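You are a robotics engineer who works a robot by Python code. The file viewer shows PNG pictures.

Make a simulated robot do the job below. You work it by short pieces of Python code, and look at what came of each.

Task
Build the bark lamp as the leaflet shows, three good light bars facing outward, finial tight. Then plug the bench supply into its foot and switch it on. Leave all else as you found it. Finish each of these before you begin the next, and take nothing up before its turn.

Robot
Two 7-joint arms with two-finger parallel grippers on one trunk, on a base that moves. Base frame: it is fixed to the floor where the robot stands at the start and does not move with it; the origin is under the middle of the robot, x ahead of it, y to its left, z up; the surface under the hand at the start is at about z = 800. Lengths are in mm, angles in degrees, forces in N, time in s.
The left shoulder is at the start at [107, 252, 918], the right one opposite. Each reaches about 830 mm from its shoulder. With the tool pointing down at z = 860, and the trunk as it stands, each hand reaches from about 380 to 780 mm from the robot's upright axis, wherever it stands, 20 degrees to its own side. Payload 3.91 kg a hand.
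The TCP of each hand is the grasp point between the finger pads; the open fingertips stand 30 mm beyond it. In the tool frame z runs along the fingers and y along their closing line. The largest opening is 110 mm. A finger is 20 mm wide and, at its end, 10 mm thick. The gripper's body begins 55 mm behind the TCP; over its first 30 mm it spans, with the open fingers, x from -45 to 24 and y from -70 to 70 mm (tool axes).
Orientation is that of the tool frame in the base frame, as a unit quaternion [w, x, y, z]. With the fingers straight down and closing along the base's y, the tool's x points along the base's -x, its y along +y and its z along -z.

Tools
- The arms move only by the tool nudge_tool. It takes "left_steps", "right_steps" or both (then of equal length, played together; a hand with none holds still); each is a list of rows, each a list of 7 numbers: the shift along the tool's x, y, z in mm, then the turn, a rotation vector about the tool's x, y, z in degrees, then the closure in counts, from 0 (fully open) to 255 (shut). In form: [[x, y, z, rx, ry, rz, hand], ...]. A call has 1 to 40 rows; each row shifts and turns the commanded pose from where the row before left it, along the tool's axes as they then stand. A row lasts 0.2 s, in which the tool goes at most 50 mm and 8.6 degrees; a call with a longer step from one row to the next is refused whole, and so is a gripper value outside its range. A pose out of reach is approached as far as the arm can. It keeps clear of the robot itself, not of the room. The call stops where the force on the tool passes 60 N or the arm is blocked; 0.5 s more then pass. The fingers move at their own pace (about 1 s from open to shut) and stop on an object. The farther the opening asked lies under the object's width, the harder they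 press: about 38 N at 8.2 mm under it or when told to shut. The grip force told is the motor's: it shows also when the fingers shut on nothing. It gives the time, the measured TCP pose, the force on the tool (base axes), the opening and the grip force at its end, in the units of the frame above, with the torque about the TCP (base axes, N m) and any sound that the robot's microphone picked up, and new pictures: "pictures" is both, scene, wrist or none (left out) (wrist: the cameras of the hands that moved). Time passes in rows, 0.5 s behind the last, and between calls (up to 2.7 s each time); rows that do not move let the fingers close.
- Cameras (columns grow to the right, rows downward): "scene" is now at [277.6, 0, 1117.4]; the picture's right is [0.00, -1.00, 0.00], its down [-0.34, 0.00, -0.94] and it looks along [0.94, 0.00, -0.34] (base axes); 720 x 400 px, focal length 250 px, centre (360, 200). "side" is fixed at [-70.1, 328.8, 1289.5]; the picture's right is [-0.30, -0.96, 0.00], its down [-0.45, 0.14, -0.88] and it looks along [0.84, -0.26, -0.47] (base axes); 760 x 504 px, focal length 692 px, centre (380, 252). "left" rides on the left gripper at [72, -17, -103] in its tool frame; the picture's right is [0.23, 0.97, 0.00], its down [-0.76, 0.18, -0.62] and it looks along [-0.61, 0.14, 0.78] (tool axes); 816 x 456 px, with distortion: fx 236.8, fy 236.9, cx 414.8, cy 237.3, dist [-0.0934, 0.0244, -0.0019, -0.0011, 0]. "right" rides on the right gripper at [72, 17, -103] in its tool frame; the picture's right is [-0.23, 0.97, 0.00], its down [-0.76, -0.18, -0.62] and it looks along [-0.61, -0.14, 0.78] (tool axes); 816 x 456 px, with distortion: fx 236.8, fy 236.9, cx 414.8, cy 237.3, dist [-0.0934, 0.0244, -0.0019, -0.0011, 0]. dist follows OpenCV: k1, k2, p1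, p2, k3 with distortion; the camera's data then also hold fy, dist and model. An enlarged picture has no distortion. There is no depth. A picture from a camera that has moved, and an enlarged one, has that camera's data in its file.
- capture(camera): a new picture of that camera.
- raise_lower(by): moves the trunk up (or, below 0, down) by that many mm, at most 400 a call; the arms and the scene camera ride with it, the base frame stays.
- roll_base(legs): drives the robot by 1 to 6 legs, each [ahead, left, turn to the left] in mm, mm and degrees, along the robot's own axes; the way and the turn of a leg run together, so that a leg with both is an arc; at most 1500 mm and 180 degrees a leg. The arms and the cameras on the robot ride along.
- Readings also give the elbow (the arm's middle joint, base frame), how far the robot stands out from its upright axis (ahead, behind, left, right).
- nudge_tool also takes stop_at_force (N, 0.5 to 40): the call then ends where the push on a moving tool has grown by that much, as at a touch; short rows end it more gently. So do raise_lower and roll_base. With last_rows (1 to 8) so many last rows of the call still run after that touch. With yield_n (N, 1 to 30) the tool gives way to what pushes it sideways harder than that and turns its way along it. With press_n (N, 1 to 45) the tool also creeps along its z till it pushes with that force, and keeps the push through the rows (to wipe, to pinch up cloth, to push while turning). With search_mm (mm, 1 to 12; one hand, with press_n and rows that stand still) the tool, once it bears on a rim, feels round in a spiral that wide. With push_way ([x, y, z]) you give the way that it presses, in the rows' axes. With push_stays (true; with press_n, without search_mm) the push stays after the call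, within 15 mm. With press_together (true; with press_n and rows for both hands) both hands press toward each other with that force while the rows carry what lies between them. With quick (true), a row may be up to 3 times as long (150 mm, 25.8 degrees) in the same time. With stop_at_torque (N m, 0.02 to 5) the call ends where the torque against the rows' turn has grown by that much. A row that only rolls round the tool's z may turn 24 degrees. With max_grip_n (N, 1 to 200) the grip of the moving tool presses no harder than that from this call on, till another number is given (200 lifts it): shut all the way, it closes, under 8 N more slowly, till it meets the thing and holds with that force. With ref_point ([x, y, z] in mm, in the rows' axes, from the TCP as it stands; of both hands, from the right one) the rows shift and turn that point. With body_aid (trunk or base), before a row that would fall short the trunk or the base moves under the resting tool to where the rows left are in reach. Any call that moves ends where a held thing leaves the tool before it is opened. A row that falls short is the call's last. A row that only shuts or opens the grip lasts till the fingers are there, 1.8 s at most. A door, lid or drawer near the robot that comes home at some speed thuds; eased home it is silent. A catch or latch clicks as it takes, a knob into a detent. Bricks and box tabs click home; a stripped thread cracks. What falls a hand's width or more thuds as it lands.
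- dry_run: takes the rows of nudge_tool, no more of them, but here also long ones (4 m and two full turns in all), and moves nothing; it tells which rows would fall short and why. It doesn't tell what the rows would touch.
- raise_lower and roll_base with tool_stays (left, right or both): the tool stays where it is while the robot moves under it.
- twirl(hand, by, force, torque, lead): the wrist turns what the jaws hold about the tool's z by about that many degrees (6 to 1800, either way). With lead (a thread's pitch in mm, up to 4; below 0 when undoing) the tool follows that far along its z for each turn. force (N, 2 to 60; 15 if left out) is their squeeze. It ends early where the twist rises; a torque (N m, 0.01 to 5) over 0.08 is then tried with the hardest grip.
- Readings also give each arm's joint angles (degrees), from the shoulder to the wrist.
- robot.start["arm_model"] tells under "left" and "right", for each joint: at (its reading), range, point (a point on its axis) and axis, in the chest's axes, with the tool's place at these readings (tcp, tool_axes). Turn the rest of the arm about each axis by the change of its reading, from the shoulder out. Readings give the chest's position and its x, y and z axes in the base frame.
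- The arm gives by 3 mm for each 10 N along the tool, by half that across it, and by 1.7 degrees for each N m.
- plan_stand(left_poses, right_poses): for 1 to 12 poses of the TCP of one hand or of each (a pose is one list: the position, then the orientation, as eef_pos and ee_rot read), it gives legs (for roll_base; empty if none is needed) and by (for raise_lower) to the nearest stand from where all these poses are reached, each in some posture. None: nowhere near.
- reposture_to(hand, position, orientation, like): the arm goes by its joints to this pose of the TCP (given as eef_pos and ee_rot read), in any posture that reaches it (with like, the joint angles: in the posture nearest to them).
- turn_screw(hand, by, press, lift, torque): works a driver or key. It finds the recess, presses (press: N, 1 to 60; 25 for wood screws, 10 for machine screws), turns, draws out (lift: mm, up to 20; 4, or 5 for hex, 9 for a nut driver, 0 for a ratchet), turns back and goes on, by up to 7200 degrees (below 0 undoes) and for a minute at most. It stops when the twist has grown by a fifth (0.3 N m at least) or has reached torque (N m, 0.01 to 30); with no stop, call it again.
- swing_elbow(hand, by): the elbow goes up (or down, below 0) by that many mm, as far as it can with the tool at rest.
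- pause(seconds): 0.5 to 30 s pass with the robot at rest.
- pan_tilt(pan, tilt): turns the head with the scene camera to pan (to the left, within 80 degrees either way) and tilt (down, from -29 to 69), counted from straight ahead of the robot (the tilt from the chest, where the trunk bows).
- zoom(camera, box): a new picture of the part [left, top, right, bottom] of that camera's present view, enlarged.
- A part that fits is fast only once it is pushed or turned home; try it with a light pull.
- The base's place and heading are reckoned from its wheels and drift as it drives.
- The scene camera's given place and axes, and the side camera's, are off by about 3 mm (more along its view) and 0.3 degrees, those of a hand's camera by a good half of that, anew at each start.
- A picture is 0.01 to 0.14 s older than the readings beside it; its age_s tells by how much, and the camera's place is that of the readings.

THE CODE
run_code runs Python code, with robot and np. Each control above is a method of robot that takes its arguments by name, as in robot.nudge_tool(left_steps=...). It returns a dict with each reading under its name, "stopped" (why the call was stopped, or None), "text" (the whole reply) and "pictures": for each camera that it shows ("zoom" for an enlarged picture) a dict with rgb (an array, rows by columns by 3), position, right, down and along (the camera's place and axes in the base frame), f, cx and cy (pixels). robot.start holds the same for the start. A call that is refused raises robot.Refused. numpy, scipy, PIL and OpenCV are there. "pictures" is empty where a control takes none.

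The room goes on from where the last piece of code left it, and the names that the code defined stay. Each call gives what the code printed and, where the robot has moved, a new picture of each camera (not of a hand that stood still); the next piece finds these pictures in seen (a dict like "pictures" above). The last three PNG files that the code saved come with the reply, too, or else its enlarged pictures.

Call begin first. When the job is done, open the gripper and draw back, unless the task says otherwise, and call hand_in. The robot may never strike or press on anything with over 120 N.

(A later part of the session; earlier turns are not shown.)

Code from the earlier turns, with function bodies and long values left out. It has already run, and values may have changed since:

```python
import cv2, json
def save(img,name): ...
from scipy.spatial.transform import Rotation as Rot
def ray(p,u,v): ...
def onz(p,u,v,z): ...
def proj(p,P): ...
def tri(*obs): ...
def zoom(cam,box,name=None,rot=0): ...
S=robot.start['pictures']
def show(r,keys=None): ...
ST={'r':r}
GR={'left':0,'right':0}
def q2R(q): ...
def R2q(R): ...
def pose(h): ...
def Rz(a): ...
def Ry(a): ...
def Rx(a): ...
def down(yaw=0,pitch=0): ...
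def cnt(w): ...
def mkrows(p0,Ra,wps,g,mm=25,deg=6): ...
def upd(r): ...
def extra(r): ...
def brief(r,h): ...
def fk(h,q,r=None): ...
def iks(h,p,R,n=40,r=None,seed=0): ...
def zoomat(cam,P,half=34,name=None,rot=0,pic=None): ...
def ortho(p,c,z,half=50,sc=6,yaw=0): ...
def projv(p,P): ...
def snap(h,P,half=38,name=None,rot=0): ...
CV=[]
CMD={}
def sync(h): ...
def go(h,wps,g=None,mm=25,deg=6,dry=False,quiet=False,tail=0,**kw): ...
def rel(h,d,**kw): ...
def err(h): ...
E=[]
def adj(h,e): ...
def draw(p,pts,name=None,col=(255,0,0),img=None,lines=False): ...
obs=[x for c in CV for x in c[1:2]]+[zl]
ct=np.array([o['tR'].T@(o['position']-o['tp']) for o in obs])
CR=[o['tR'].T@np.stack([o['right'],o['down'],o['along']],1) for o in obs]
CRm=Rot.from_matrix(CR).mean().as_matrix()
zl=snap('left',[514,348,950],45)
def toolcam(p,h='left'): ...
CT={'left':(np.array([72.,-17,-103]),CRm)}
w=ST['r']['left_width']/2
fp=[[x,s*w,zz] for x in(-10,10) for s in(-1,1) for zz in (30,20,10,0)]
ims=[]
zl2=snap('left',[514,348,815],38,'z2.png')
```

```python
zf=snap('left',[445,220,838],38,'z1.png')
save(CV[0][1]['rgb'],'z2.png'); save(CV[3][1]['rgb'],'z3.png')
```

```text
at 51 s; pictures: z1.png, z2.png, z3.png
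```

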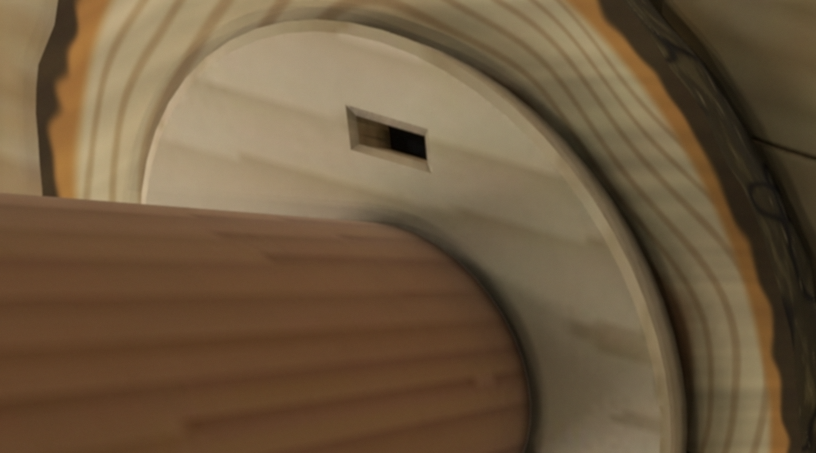

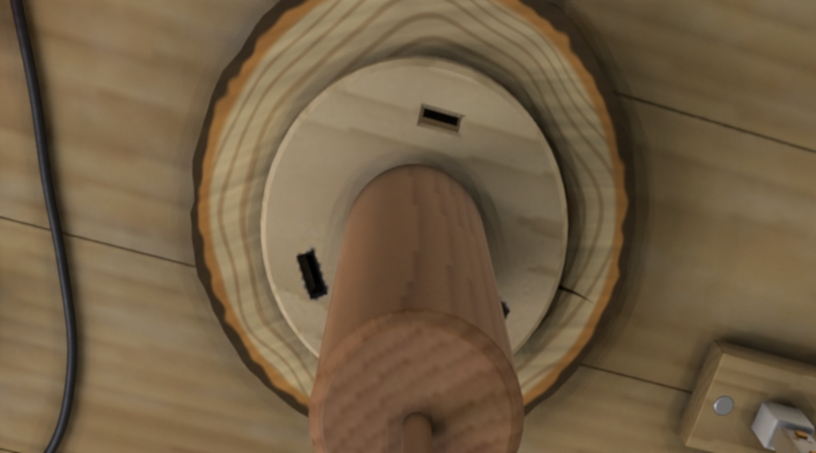

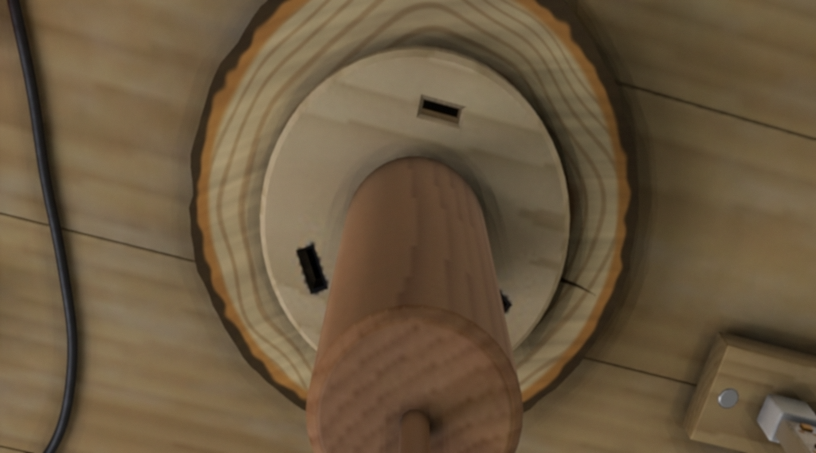

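```python
print('slot',tri((zf,389,139),(CV[0][1],441,118.5),(CV[3][1],441,110)))
print('screw',tri((zl2,314.5,202),(CV[0][1],723,405.5),(CV[3][1],728,398)))
for uv in [(346,106),(429,128),(431,172),(351,149)]: print(onz(zf,*uv,836))
# block corners at rack top
for uv in [(377,195),(446,209)]: print('block bottom front',onz(zl2,*uv,811))
print(tri((S['side'],333.6,417.5),(CV[0][1],441,118.5),(zf,389,139)))
```

```text
slot (array([433.18, 222.38, 844.02]), [1.02, 0.31, 1.3])
screw (array([508.71, 328.86, 817.63]), [0.76, 0.8, 1.53])
[430.58 212.4  836.  ]
[431.9  225.34 836.  ]
[437.5  224.31 836.  ]
[435.93 211.69 836.  ]
block bottom front [508.41 341.07 811.  ]
block bottom front [509.56 355.48 811.  ]
(array([433.74, 220.76, 839.76]), [1.45, 1.86, 0.69])
at 51 s; pictures: none, as the robot has not moved
```

```python
CT['left']=(np.array([73.6,-16.1,-103]),CRm)
def truecam(p,h='left',at=None):
    tp,tR=at or CMD[h]; q=dict(p); q['position']=tp+tR@CT[h][0]; q['right'],q['down'],q['along']=(tR@CT[h][1]).T; return q
go('left',[([510.6,349.1,985],down(-5.5))],g=cnt(28),quiet=True)
go('left',[([510.6,349.1,955],down(-5.5))],mm=10,stop_at_force=5,tail=1)
print(err('left'))
zl=snap('left',[514,348,900],50,'z1.png')
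zc=zoomat('scene',[514,348,900],40,'z2.png')
```

```text
left t 53.8 pos [511.1 348.7 955. ] z-axis [-0. -0. -1.] yaw -5.3 F [0.7, -0.6, 0.5] T [-0.01, 0.02, -0.01] w 28.1 gf 0.1
   q [119.5, 64.1, -97.9, 92.3, 92.1, -86.0, 22.8] elbow [224.8, 466.0, 1166.2] stopped None ["left joints allow a turn about the tool's z of: [190.0, -150.0]"]
[ 0.5  -0.4   0.   -0.23  0.01  0.23]
at 54 s; pictures: scene, left, side, z1.png, z2.png
```

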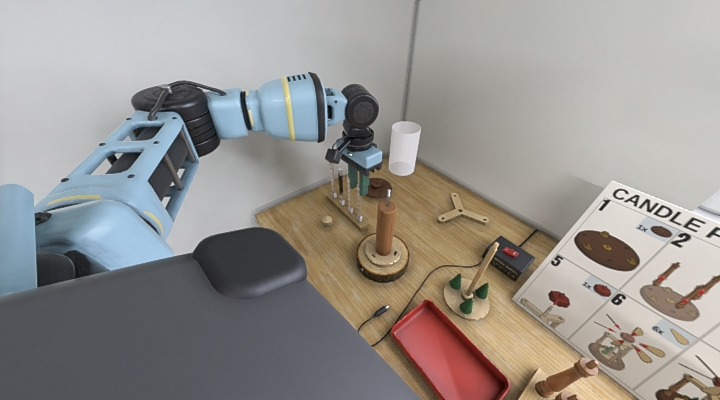

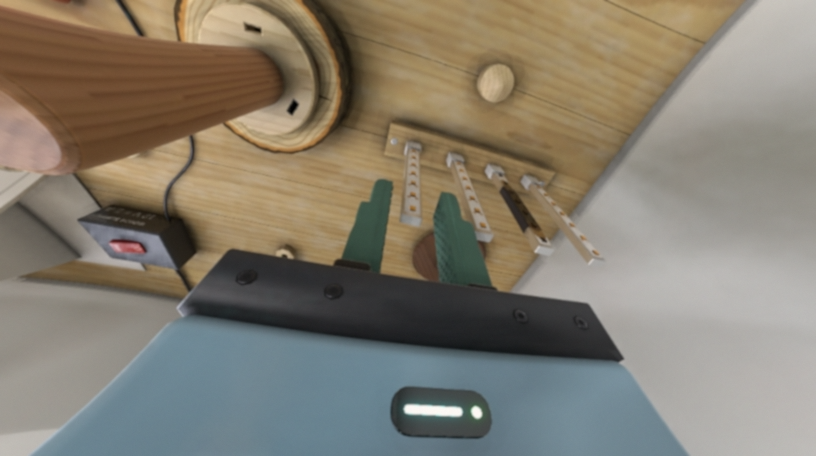

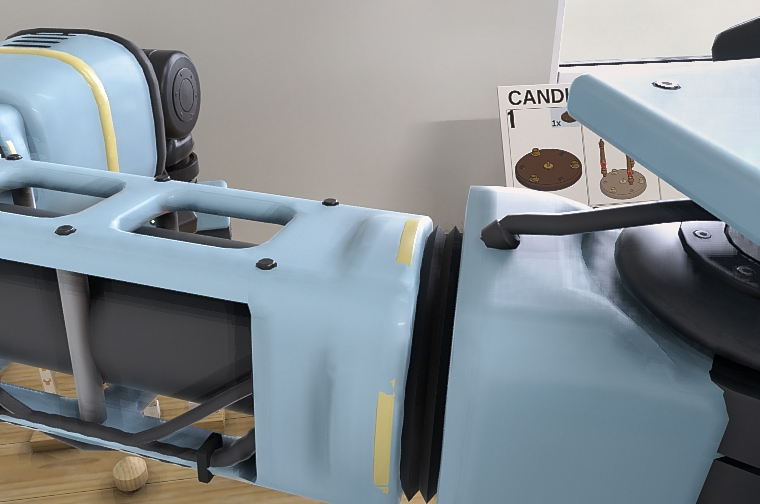

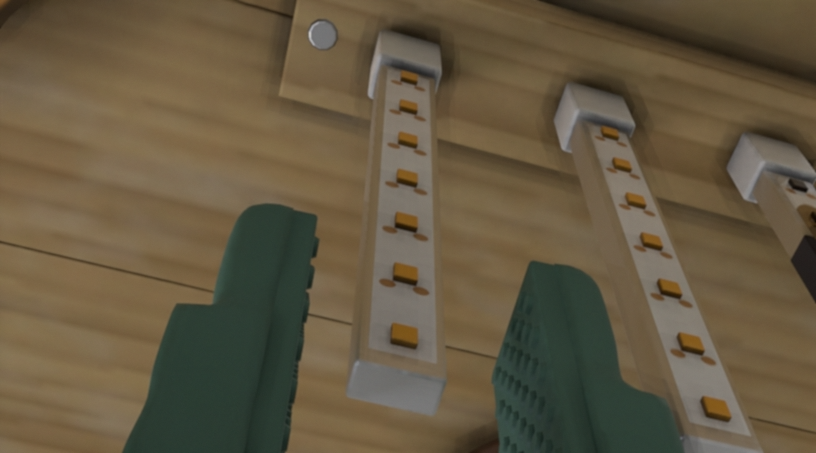

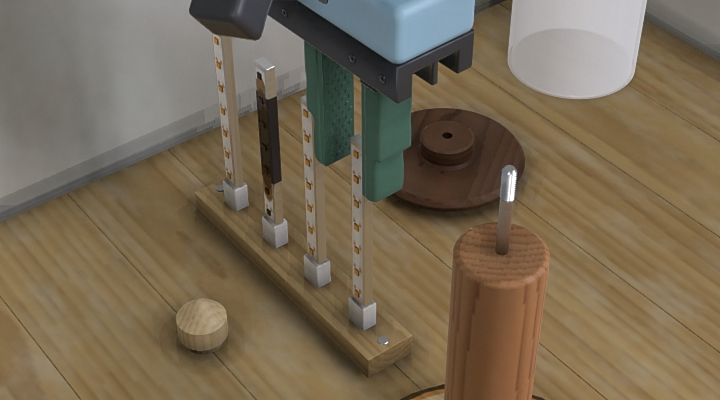

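```python
def intool(p,u,v,zt,h='left'): return onz(toolcam(p,h),u,v,zt)
for uv in [(355,361),(446,379),(435,415),(346,396)]: print(intool(zl,*uv,10.5))
for uv in [(380,30),(440,44)]: print('block',intool(zl,*uv,142))
for uv in [(317,215),(530,261)]: print('tips',intool(zl,*uv,29))
```

```text
[ 0.02 -6.77 10.5 ]
[-0.01  5.38 10.5 ]
[-5.99  5.38 10.5 ]
[-5.66 -6.87 10.5 ]
block [  3.25  -7.65 142.  ]
block [  3.37   6.3  142.  ]
tips [ 10.04 -14.87  29.  ]
tips [10.   15.45 29.  ]
at 54 s; pictures: none, as the robot has not moved
```

```python
def relt(h,d,**kw): return go(h,[(CMD[h][0]+CMD[h][1]@np.array(d,float),None)],**kw)
def grip(h,g,**kw):
    GR[h]=g; r=upd(robot.nudge_tool(**{h+'_steps':[[0,0,0,0,0,0,g]]*3},**kw)); brief(r,h); return r
relt('left',[-0.5,-0.9,0],quiet=True)
grip('left',cnt(16)); grip('left',255)
zl=snap('left',[514,348,900],50,'z1.png')
```

```text
left t 55.2 pos [510.8 347.2 955.3] z-axis [-0.   -0.01 -1.  ] yaw -5.2 F [0.0, 0.1, 0.3] T [0.0, 0.01, -0.01] w 16.3 gf 0.1
   q [119.5, 63.8, -97.8, 92.3, 92.1, -86.0, 23.0] elbow [225.3, 465.6, 1167.2] stopped None ["left joints allow a turn about the tool's z of: [190.0, -150.0]"]
left t 56.2 pos [510.7 347.4 955.3] z-axis [-0. -0. -1.] yaw -5.2 F [-0.4, 0.1, 1.2] T [0.05, -0.01, 0.02] w 10.6 gf 38.2
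   q [119.5, 63.8, -97.8, 92.3, 92.0, -86.0, 23.1] elbow [225.3, 465.6, 1167.2] stopped None ["left joints allow a turn about the tool's z of: [190.0, -150.0]"]
at 56 s; pictures: scene, left, side, z1.png
```

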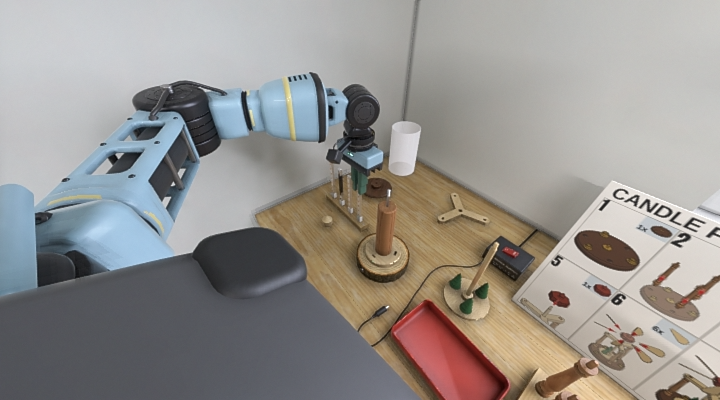

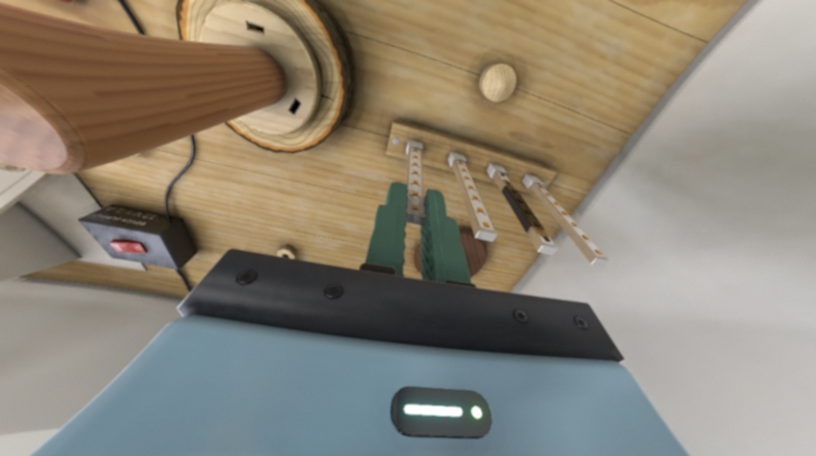

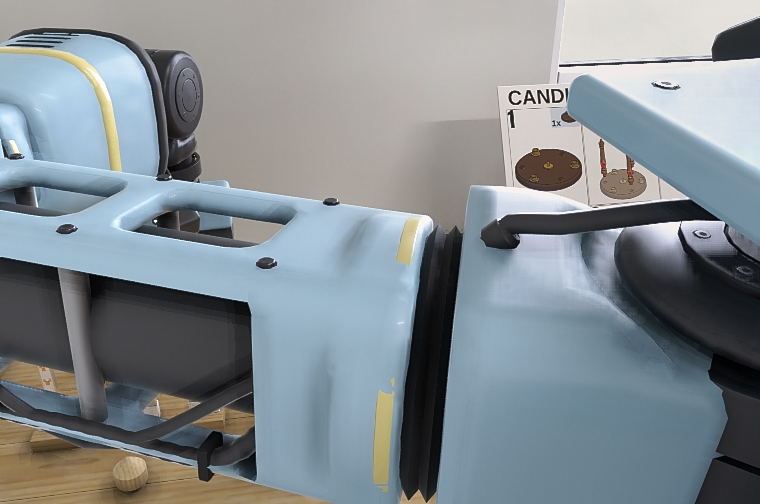

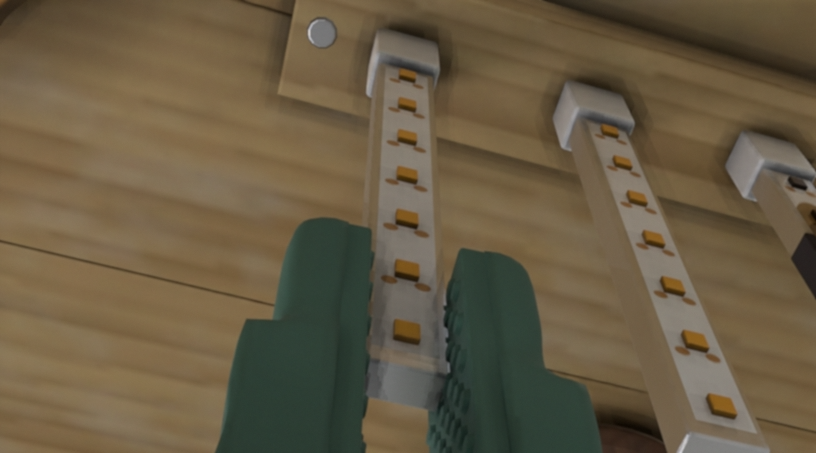

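```python
BOX=[347,112,483,188]
def zb(name=None,box=None,h='left'):
    z=dict(zoom(h,box or BOX,name)); z['tp'],z['tR']=pose(h); z['cmd']=CMD[h]; return z
ref0=zb('z1.png')
rel('left',[0,0,4],mm=2,stop_at_force=15)
rel('left',[0,0,26],mm=5,stop_at_force=15)
ref1=zb('z2.png')
zc=zoomat('scene',[514,348,840],34,'z3.png')
```

```text
left t 57.0 pos [511.8 347.6 957.2] z-axis [-0. -0. -1.] yaw -5.3 F [-0.6, 1.0, -0.2] T [0.05, -0.01, 0.03] w 10.6 gf 37.8
   q [119.8, 63.9, -97.6, 92.4, 92.1, -86.5, 23.0] elbow [226.7, 467.9, 1163.7] stopped None ["left joints allow a turn about the tool's z of: [190.0, -150.0]"]
left t 58.7 pos [510.8 348.6 984.6] z-axis [-0. -0. -1.] yaw -5.2 F [0.6, 0.3, 0.7] T [0.02, -0.02, 0.01] w 10.6 gf 37.8
   q [122.9, 63.8, -97.7, 92.1, 93.7, -89.2, 22.8] elbow [224.7, 467.5, 1176.2] stopped None ["left joints allow a turn about the tool's z of: [190.0, -150.0]"]
at 59 s; pictures: scene, left, side, z1.png, z2.png, z3.png
```

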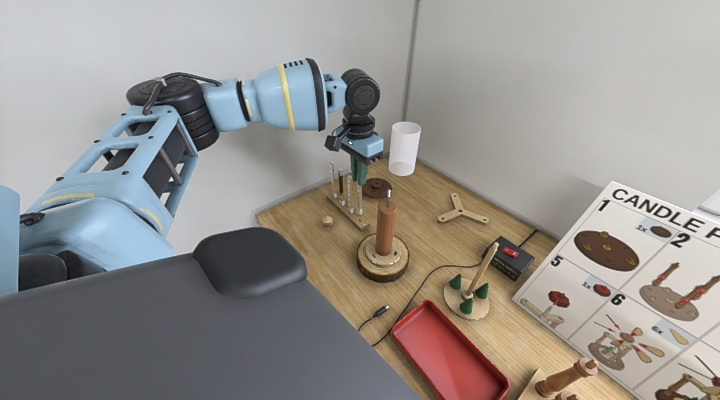

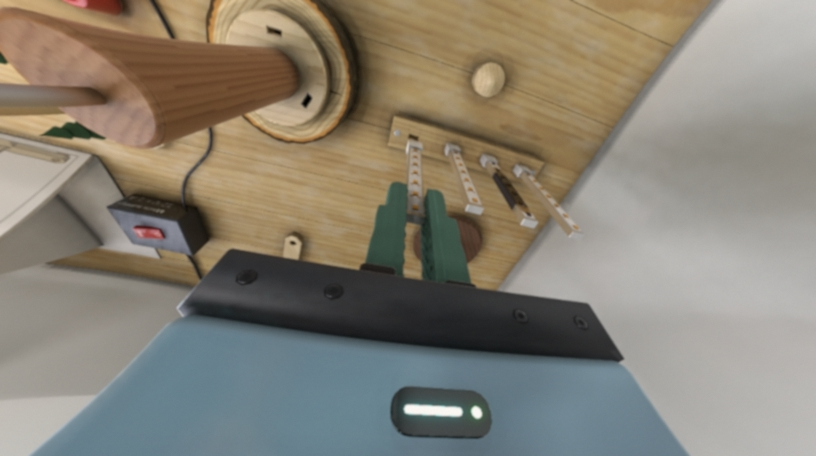

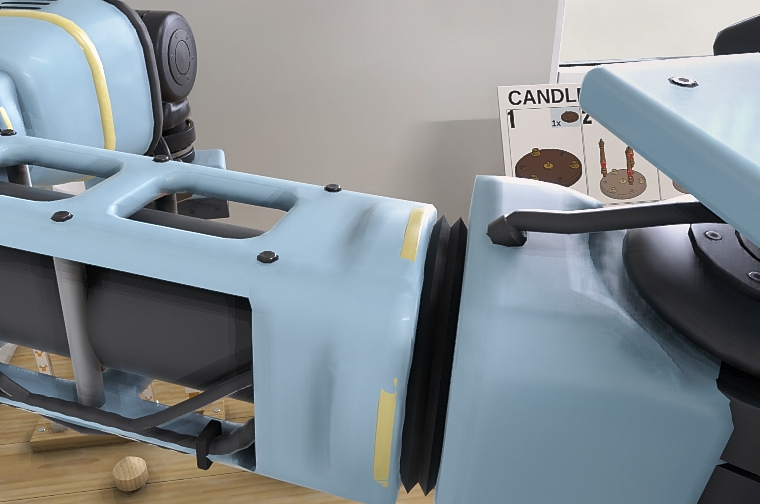

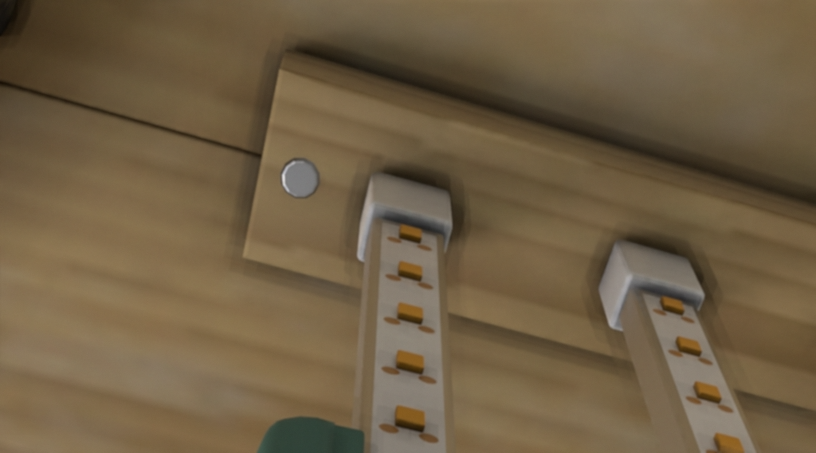

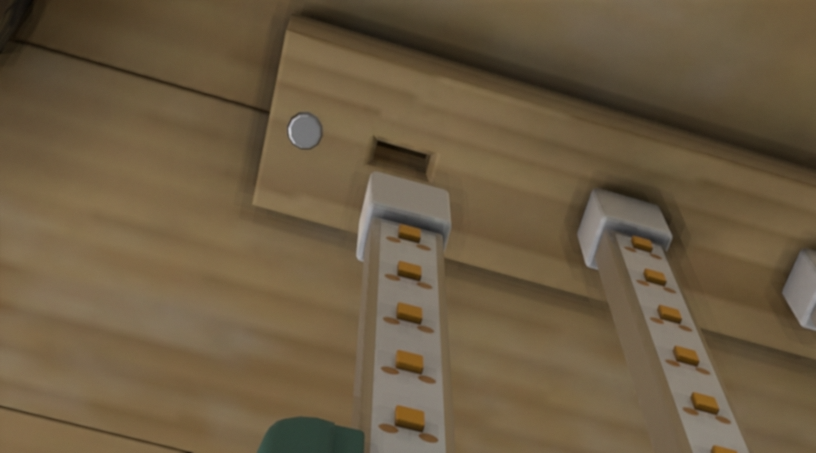

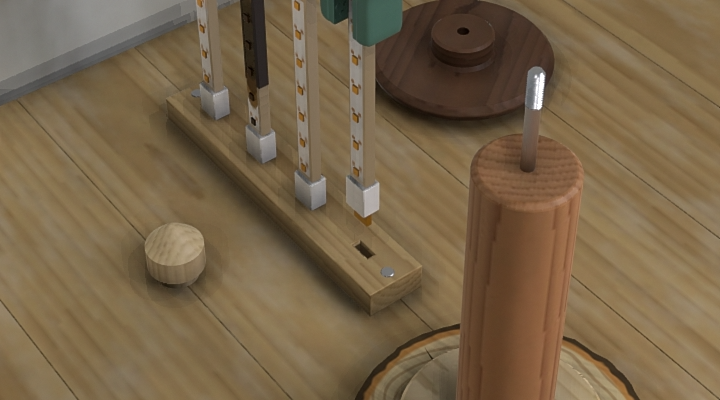

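```python
for zt in (140,143):
    s0=intool(ref0,299.5,178,zt-1); s1=intool(ref1,304.5,131,zt+29)
    sl=np.array([intool(ref1,*uv,zt+30) for uv in [(373,135),(434,152),(430,182),(368,164)]])
    bl=np.array([intool(ref1,*uv,zt) for uv in [(373,172),(449,191)]])
    print(zt,s0,s1); print(sl, sl.mean(0), 'corr',sl.mean(0)+(s0-s1)); print(bl,bl.mean(0))
    print('block side', intool(ref1,358,256,zt-14),intool(ref1,361,222,zt),intool(ref1,372,206,zt-14),intool(ref1,451,223,zt-14))
```

```text
140 [  1.2  -18.34 139.  ] [  0.93 -19.23 169.  ]
[[  2.94  -6.34 170.  ]
 [  2.59   5.78 170.  ]
 [ -3.     6.36 170.  ]
 [ -2.47  -6.15 170.  ]] [  0.01  -0.09 170.  ] corr [  0.29   0.81 140.  ]
[[  4.79  -6.12 140.  ]
 [  4.7    7.49 140.  ]] [  4.74   0.68 140.  ]
block side [ -5.19  -6.26 126.  ] [ -4.01  -6.38 140.  ] [  3.43  -5.71 126.  ] [  3.73   7.73 126.  ]
143 [  0.3  -18.36 142.  ] [  0.12 -19.27 172.  ]
[[  2.16  -6.23 173.  ]
 [  1.81   6.02 173.  ]
 [ -3.84   6.61 173.  ]
 [ -3.31  -6.04 173.  ]] [ -0.8    0.09 173.  ] corr [ -0.62   0.99 143.  ]
[[  3.94  -6.   143.  ]
 [  3.85   7.78 143.  ]] [  3.89   0.89 143.  ]
block side [ -6.22  -6.14 129.  ] [ -4.97  -6.26 143.  ] [  2.51  -5.57 129.  ] [  2.81   8.05 129.  ]
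at 59 s; pictures: none, as the robot has not moved
```

```python
ZT=142.
wp=[([511,348,1020],None),([425,330,1020],down(-6.5)),([418,223,1020],None),([432,222,1012],None)]
go('left',wp,dry=True)
go('left',wp,mm=15,tail=2)
print(err('left'))
h1=zb('z1.png')
zc=zoomat('scene',[434,222,850],34,'z2.png')
```

```text
every row is in reach
left t 63.0 pos [ 431.8  222.1 1010.8] z-axis [-0.   -0.01 -1.  ] yaw -6.2 F [0.0, -0.1, -0.4] T [0.02, 0.0, 0.01] w 10.6 gf 38.0
   q [125.7, 61.6, -95.0, 117.4, 97.1, -91.4, 49.5] elbow [236.6, 461.2, 1191.8] stopped None ["left joints allow a turn about the tool's z of: [220.0, -120.0]"]
[-0.2   0.1  -1.2  -0.57  0.15  0.31]
at 63 s; pictures: scene, left, side, z1.png, z2.png
```

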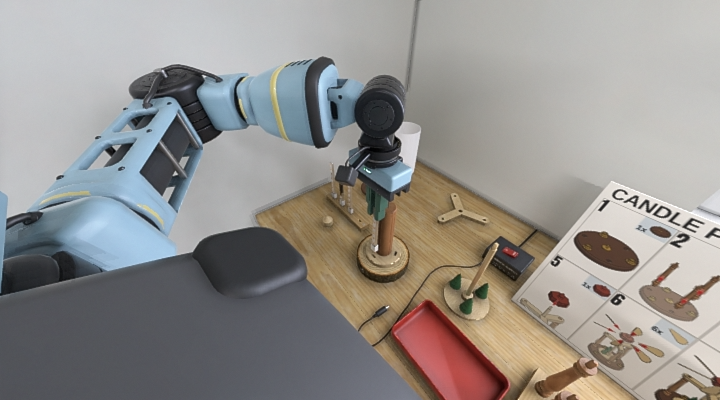

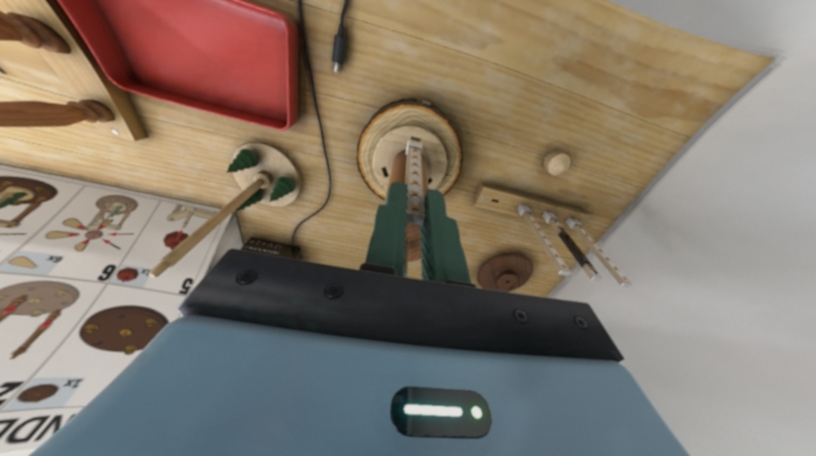

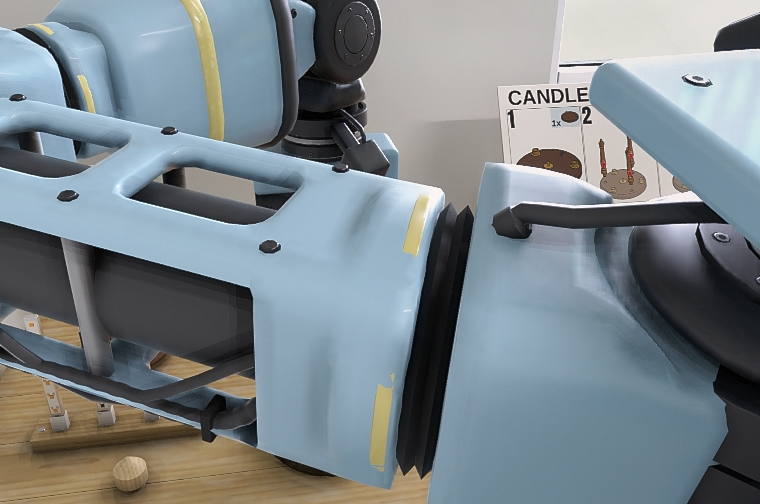

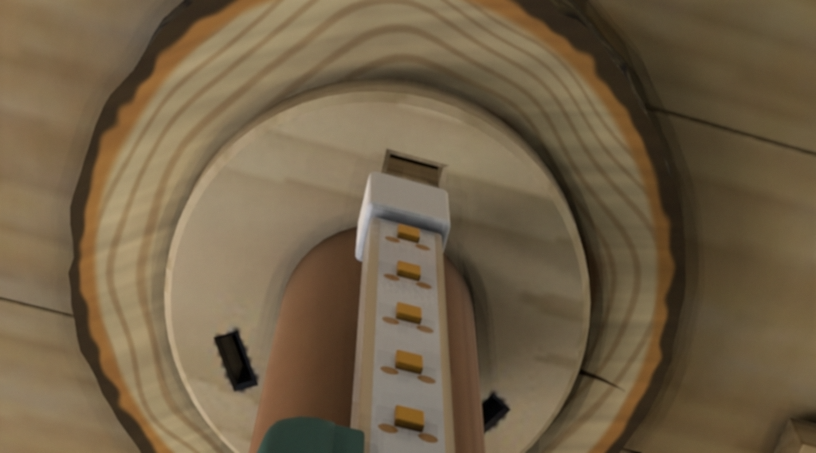

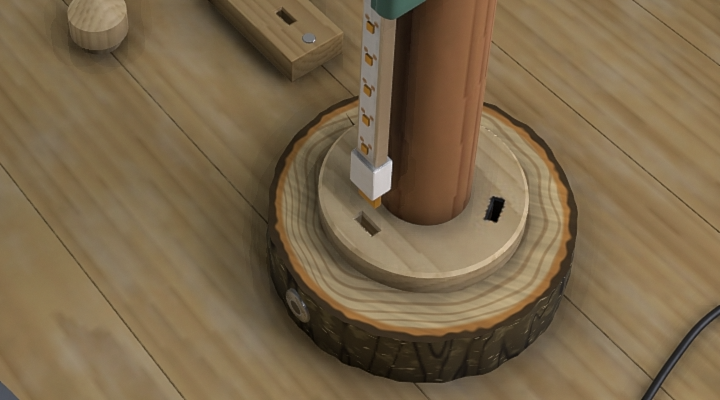

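```python
for zt in (168,171,174):
    sl=np.array([intool(h1,*uv,zt) for uv in [(386,149),(446,165)]]); print(zt,sl,sl.mean(0), np.degrees(np.arctan2(sl[1,0]-sl[0,0],sl[1,1]-sl[0,1])))
bl=np.array([intool(h1,*uv,ZT) for uv in [(371.5,171.5),(448,190.5)]]); print(bl,bl.mean(0),np.degrees(np.arctan2(bl[1,0]-bl[0,0],bl[1,1]-bl[0,1])))
def crop(p,u,v,hw,hh,s,name=None):
    im=p['rgb'][max(0,v-hh):v+hh,max(0,u-hw):u+hw]; im=cv2.resize(im,None,fx=s,fy=s,interpolation=cv2.INTER_CUBIC)
    if name: save(im,name)
    return im
crop(zc,370,200,70,55,7,'z1.png')
crop(h1,408,195,70,55,7,'z2.png')
print(zc['position'],ray(zc,368,223)[1],zc['f'])
```

```text
168 [[  1.55  -3.45 168.  ]
 [  1.33   8.45 168.  ]] [  1.44   2.5  168.  ] -1.0782949796266696
171 [[  0.75  -3.31 171.  ]
 [  0.53   8.72 171.  ]] [  0.64   2.71 171.  ] -1.078294979626643
174 [[ -0.04  -3.17 174.  ]
 [ -0.27   8.99 174.  ]] [ -0.16   2.91 174.  ] -1.0782949796266847
[[  4.24  -6.31 142.  ]
 [  4.17   7.49 142.  ]] [  4.21   0.59 142.  ] -0.2827151077163199
[ 158.6  -11.6 1339.2] [ 0.45  0.37 -0.81] 1462.3
at 63 s; pictures: z1.png, z2.png
```

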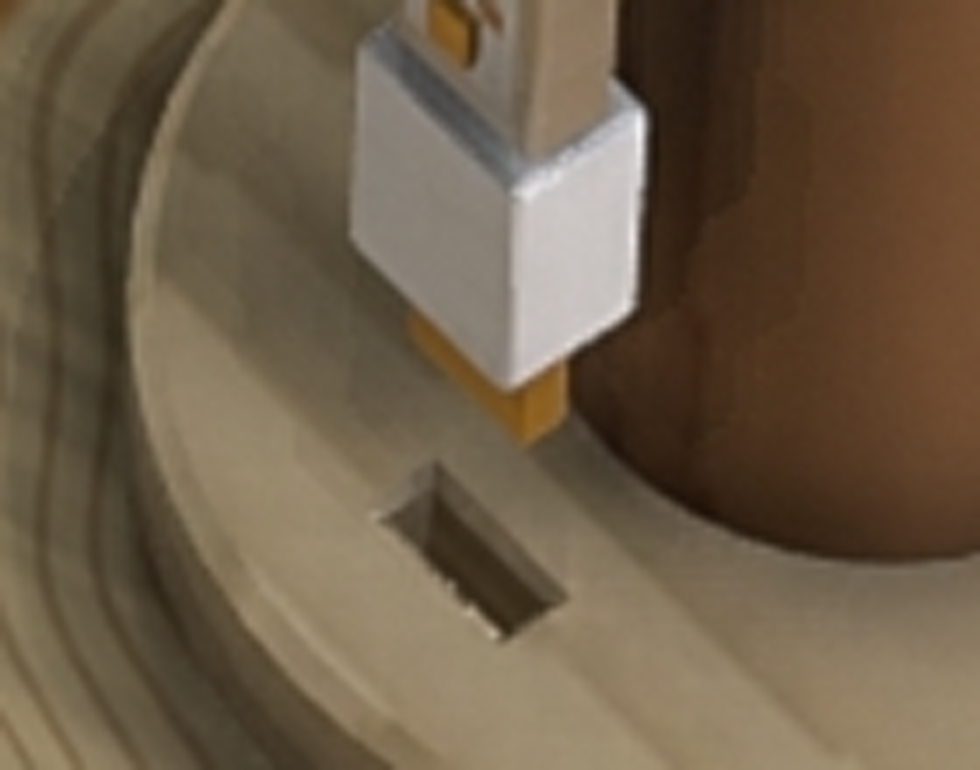

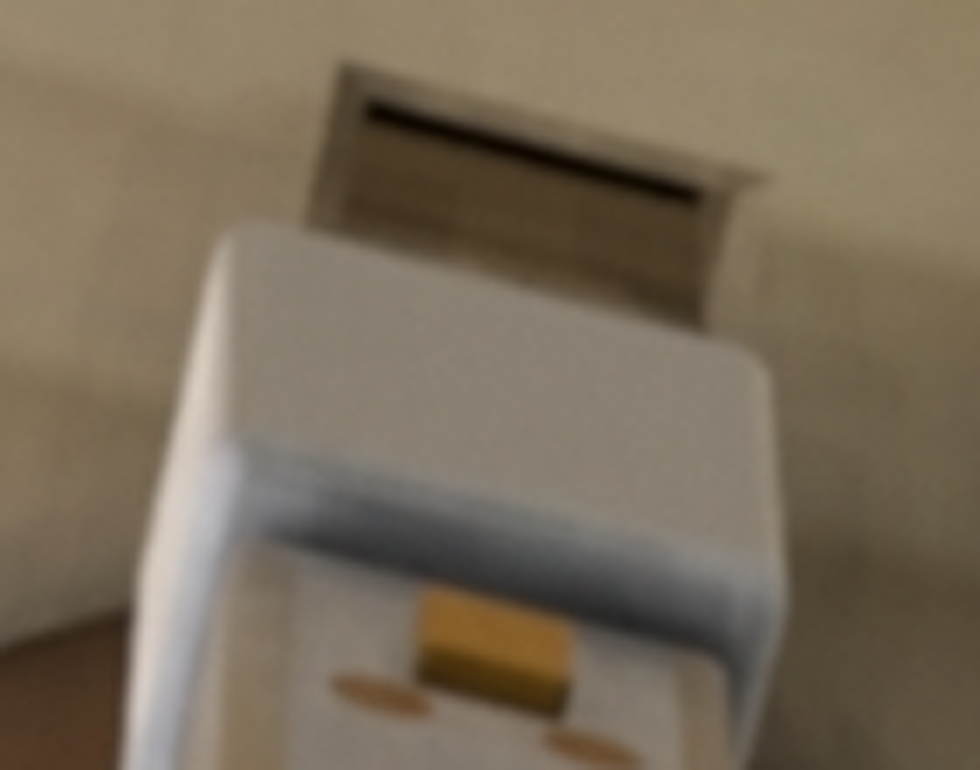

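```python
sl=onz(zc,367.4,224.1,841)
for g in (14,16,18,20,22): print(g,sl-onz(zc,369.9,198.6,841+g))
go('left',[(CMD['left'][0]+np.array([2.0,1.9,-12]),down(-7))],mm=5,stop_at_force=4,tail=2)
h1=zb(); zc=zoomat('scene',[434,222,850],34)
a=crop(zc,370,205,70,55,5); b=crop(h1,408,195,70,55,5); save(np.hstack([a,b]),'z1.png')
```

```text
14 [ -2.07  -1.24 -14.  ]
16 [ -0.93  -0.29 -16.  ]
18 [  0.21   0.65 -18.  ]
20 [  1.35   1.59 -20.  ]
22 [  2.49   2.54 -22.  ]
left t 64.2 pos [ 433.6  223.1 1000. ] z-axis [ 0. -0. -1.] yaw -6.7 F [-0.4, 0.4, -0.2] T [-0.04, 0.01, -0.01] w 10.6 gf 38.5
   q [124.3, 61.7, -95.5, 117.6, 95.3, -90.2, 49.0] elbow [235.0, 460.9, 1185.1] stopped None ["left joints allow a turn about the tool's z of: [220.0, -120.0]"]
at 64 s; pictures: scene, left, side, z1.png
```

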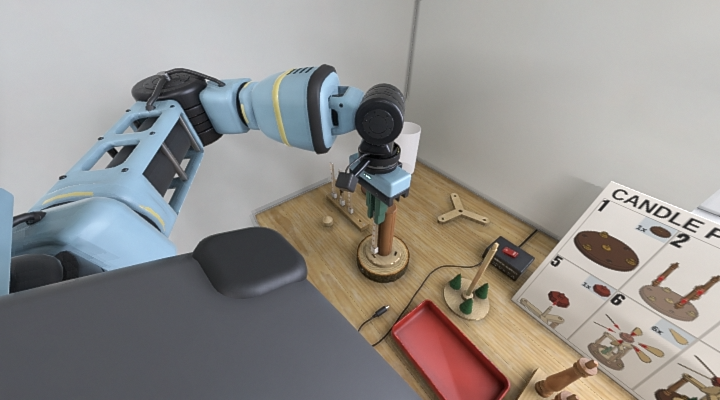

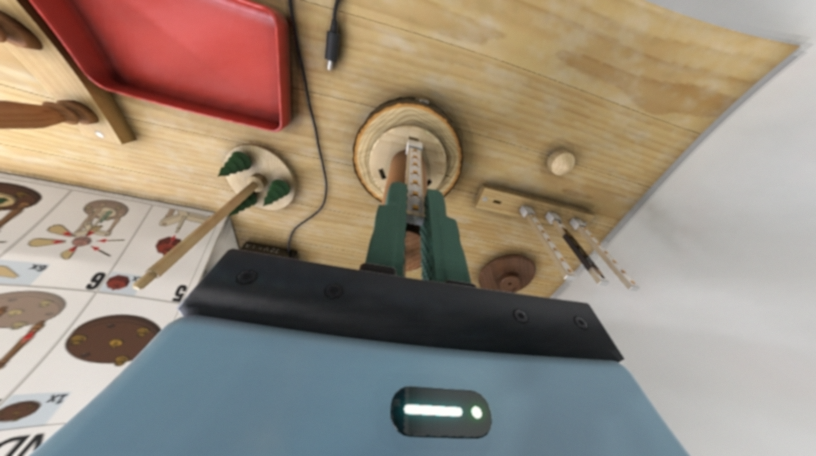

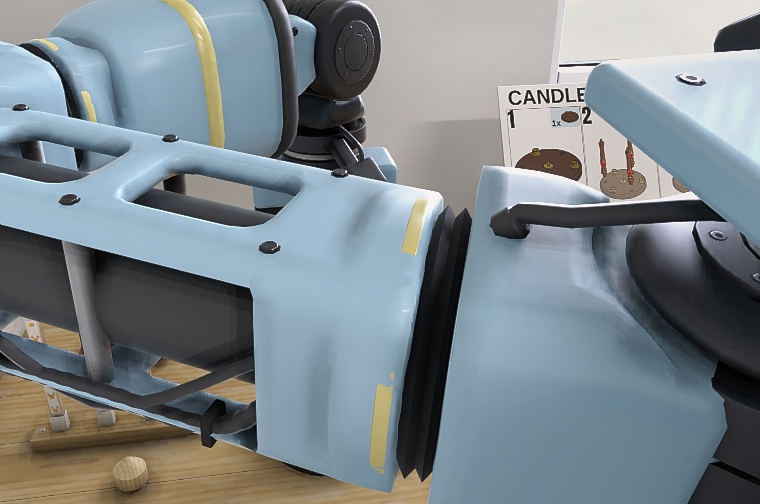

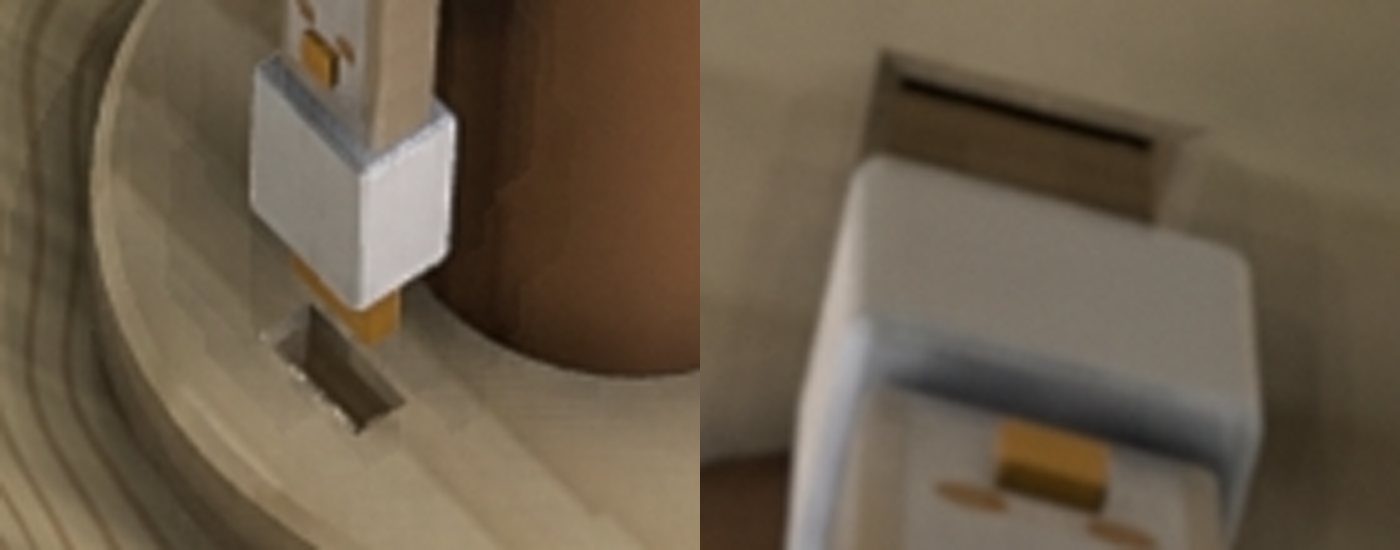

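```python
sl=onz(zc,366.7,224,841)
for g in (6,8,10,12): print(g,sl-onz(zc,369.1,209.6,841+g))
for zt in (158,160,162,164):
    s=np.array([intool(h1,*uv,zt) for uv in [(374.4,149.6),(436.5,165.8)]]); print(zt,s.mean(0)-[2.8,0,0]-[-0.3,0.6,0], np.degrees(np.arctan2(s[1,0]-s[0,0],s[1,1]-s[0,1])))
```

```text
6 [-2.55 -1.32 -6.  ]
8 [-1.43 -0.39 -8.  ]
10 [ -0.31   0.54 -10.  ]
12 [  0.81   1.47 -12.  ]
158 [  1.04  -0.66 158.  ] -0.8014343862799711
160 [  0.5   -0.53 160.  ] -0.8014343862800359
162 [ -0.04  -0.41 162.  ] -0.8014343862800318
164 [ -0.57  -0.29 164.  ] -0.8014343862800275
at 64 s; pictures: none, as the robot has not moved
```

```python
rel('left',[-0.4,-0.2,-5],mm=2.5,quiet=True,stop_at_force=4)
rel('left',[0,0,-9],mm=1,stop_at_force=4,tail=2)
def look(P,cc=(370,205),name='z1.png'):
    h1=zb(); zc=zoomat('scene',P,34)
    a=crop(zc,*cc,70,55,5); b=crop(h1,408,195,70,55,5); save(np.hstack([a,b]),name); return h1,zc
h1,zc=look([434,222,850])
```

```text
left t 67.6 pos [432.6 222.9 988.7] z-axis [ 0. -0. -1.] yaw -6.7 F [-0.1, -0.3, -1.1] T [0.02, -0.03, -0.03] w 10.6 gf 38.2
   q [122.9, 61.8, -95.9, 117.8, 93.9, -89.1, 49.0] elbow [233.4, 458.3, 1181.4] stopped stopped in row 10 (left hand): the force on the tool changed by as much as was asked; the commanded pose now lies on the row's line, as far along as the tool got ["left joints allow a turn about the tool's z of: [220.0, -120.0]", "stopped in row 10 (left hand): the force on the tool changed by as much as was asked; the commanded pose now lies on the row's line, as far along as the tool got"]
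at 68 s; pictures: scene, left, side, z1.png
```

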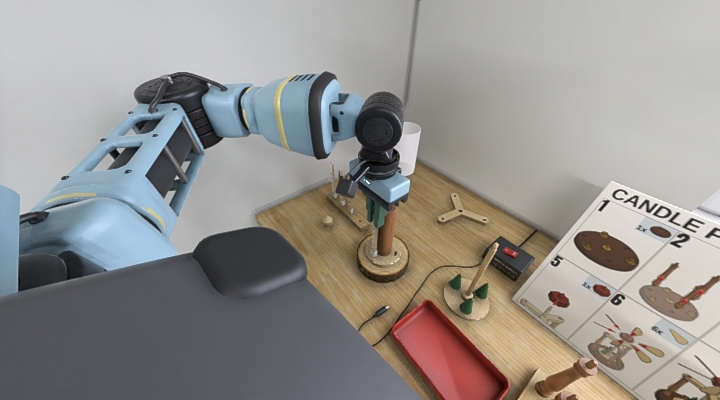

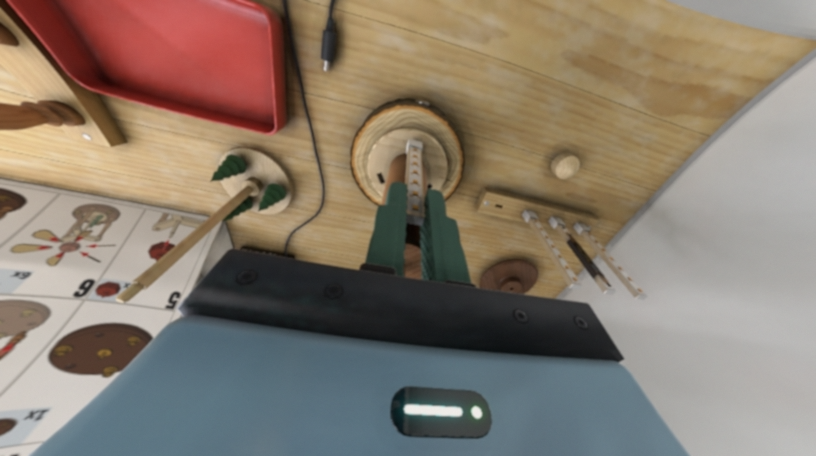

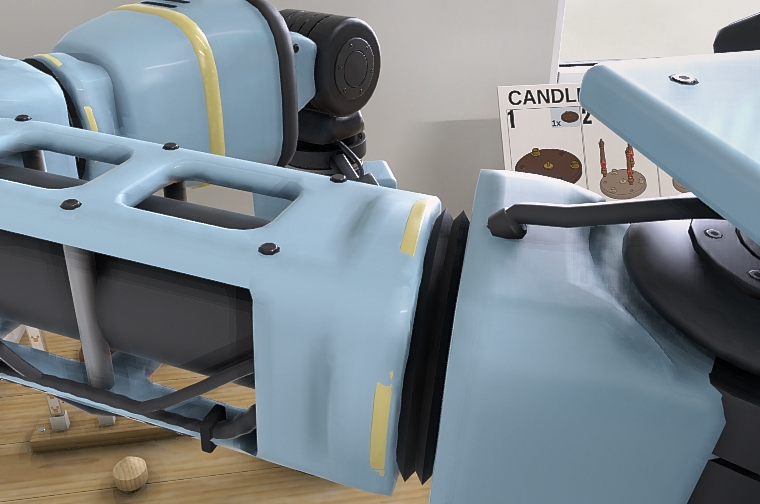

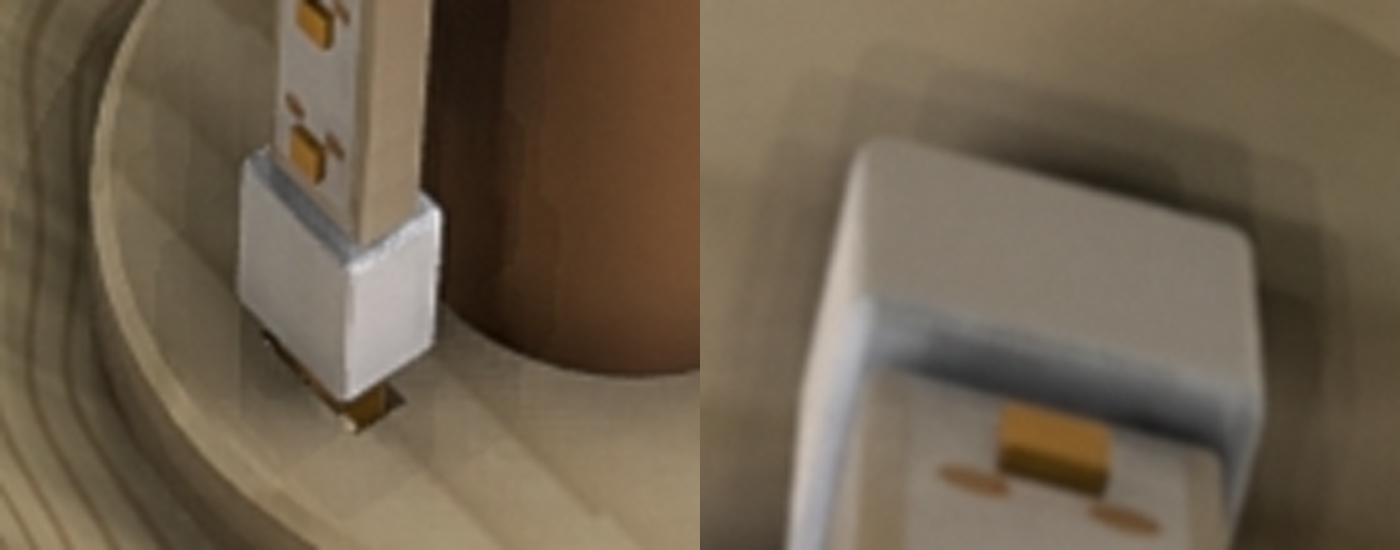

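```python
def pivot(h,pt,rv,**kw):
    p,R=CMD[h]; dR=Rot.from_rotvec(rv,degrees=True).as_matrix(); R1=R@dR; p1=p+R@np.array(pt)-R1@np.array(pt)
    return go(h,[(p1,R1)],**kw)
p0=CMD['left'][0].copy()
pivot('left',[0.5,0.6,150],[0,-0.8,0],deg=0.4,quiet=True); print(CMD['left'][0]-p0)
rel('left',[0,0,-12],mm=1,stop_at_force=12,tail=2)
h1,zc=look([434,222,850])
```

```text
[-2.08  0.24 -0.02]
left t 71.4 pos [432.6 222.7 983.4] z-axis [ 0.02 -0.   -1.  ] yaw -6.7 F [-0.6, 0.6, -0.3] T [-0.01, 0.03, 0.0] w 10.6 gf 38.2
   q [122.0, 62.3, -95.9, 118.7, 92.6, -88.3, 49.5] elbow [231.7, 464.0, 1178.0] stopped stopped in row 13 (left hand): the force on the tool changed by as much as was asked; the commanded pose now lies on the row's line, as far along as the tool got ["left joints allow a turn about the tool's z of: [220.0, -120.0]", 'heard: snap', "stopped in row 13 (left hand): the force on the tool changed by as much as was asked; the commanded pose now lies on the row's line, as far along as the tool got"]
at 71 s; pictures: scene, left, side, z1.png
```

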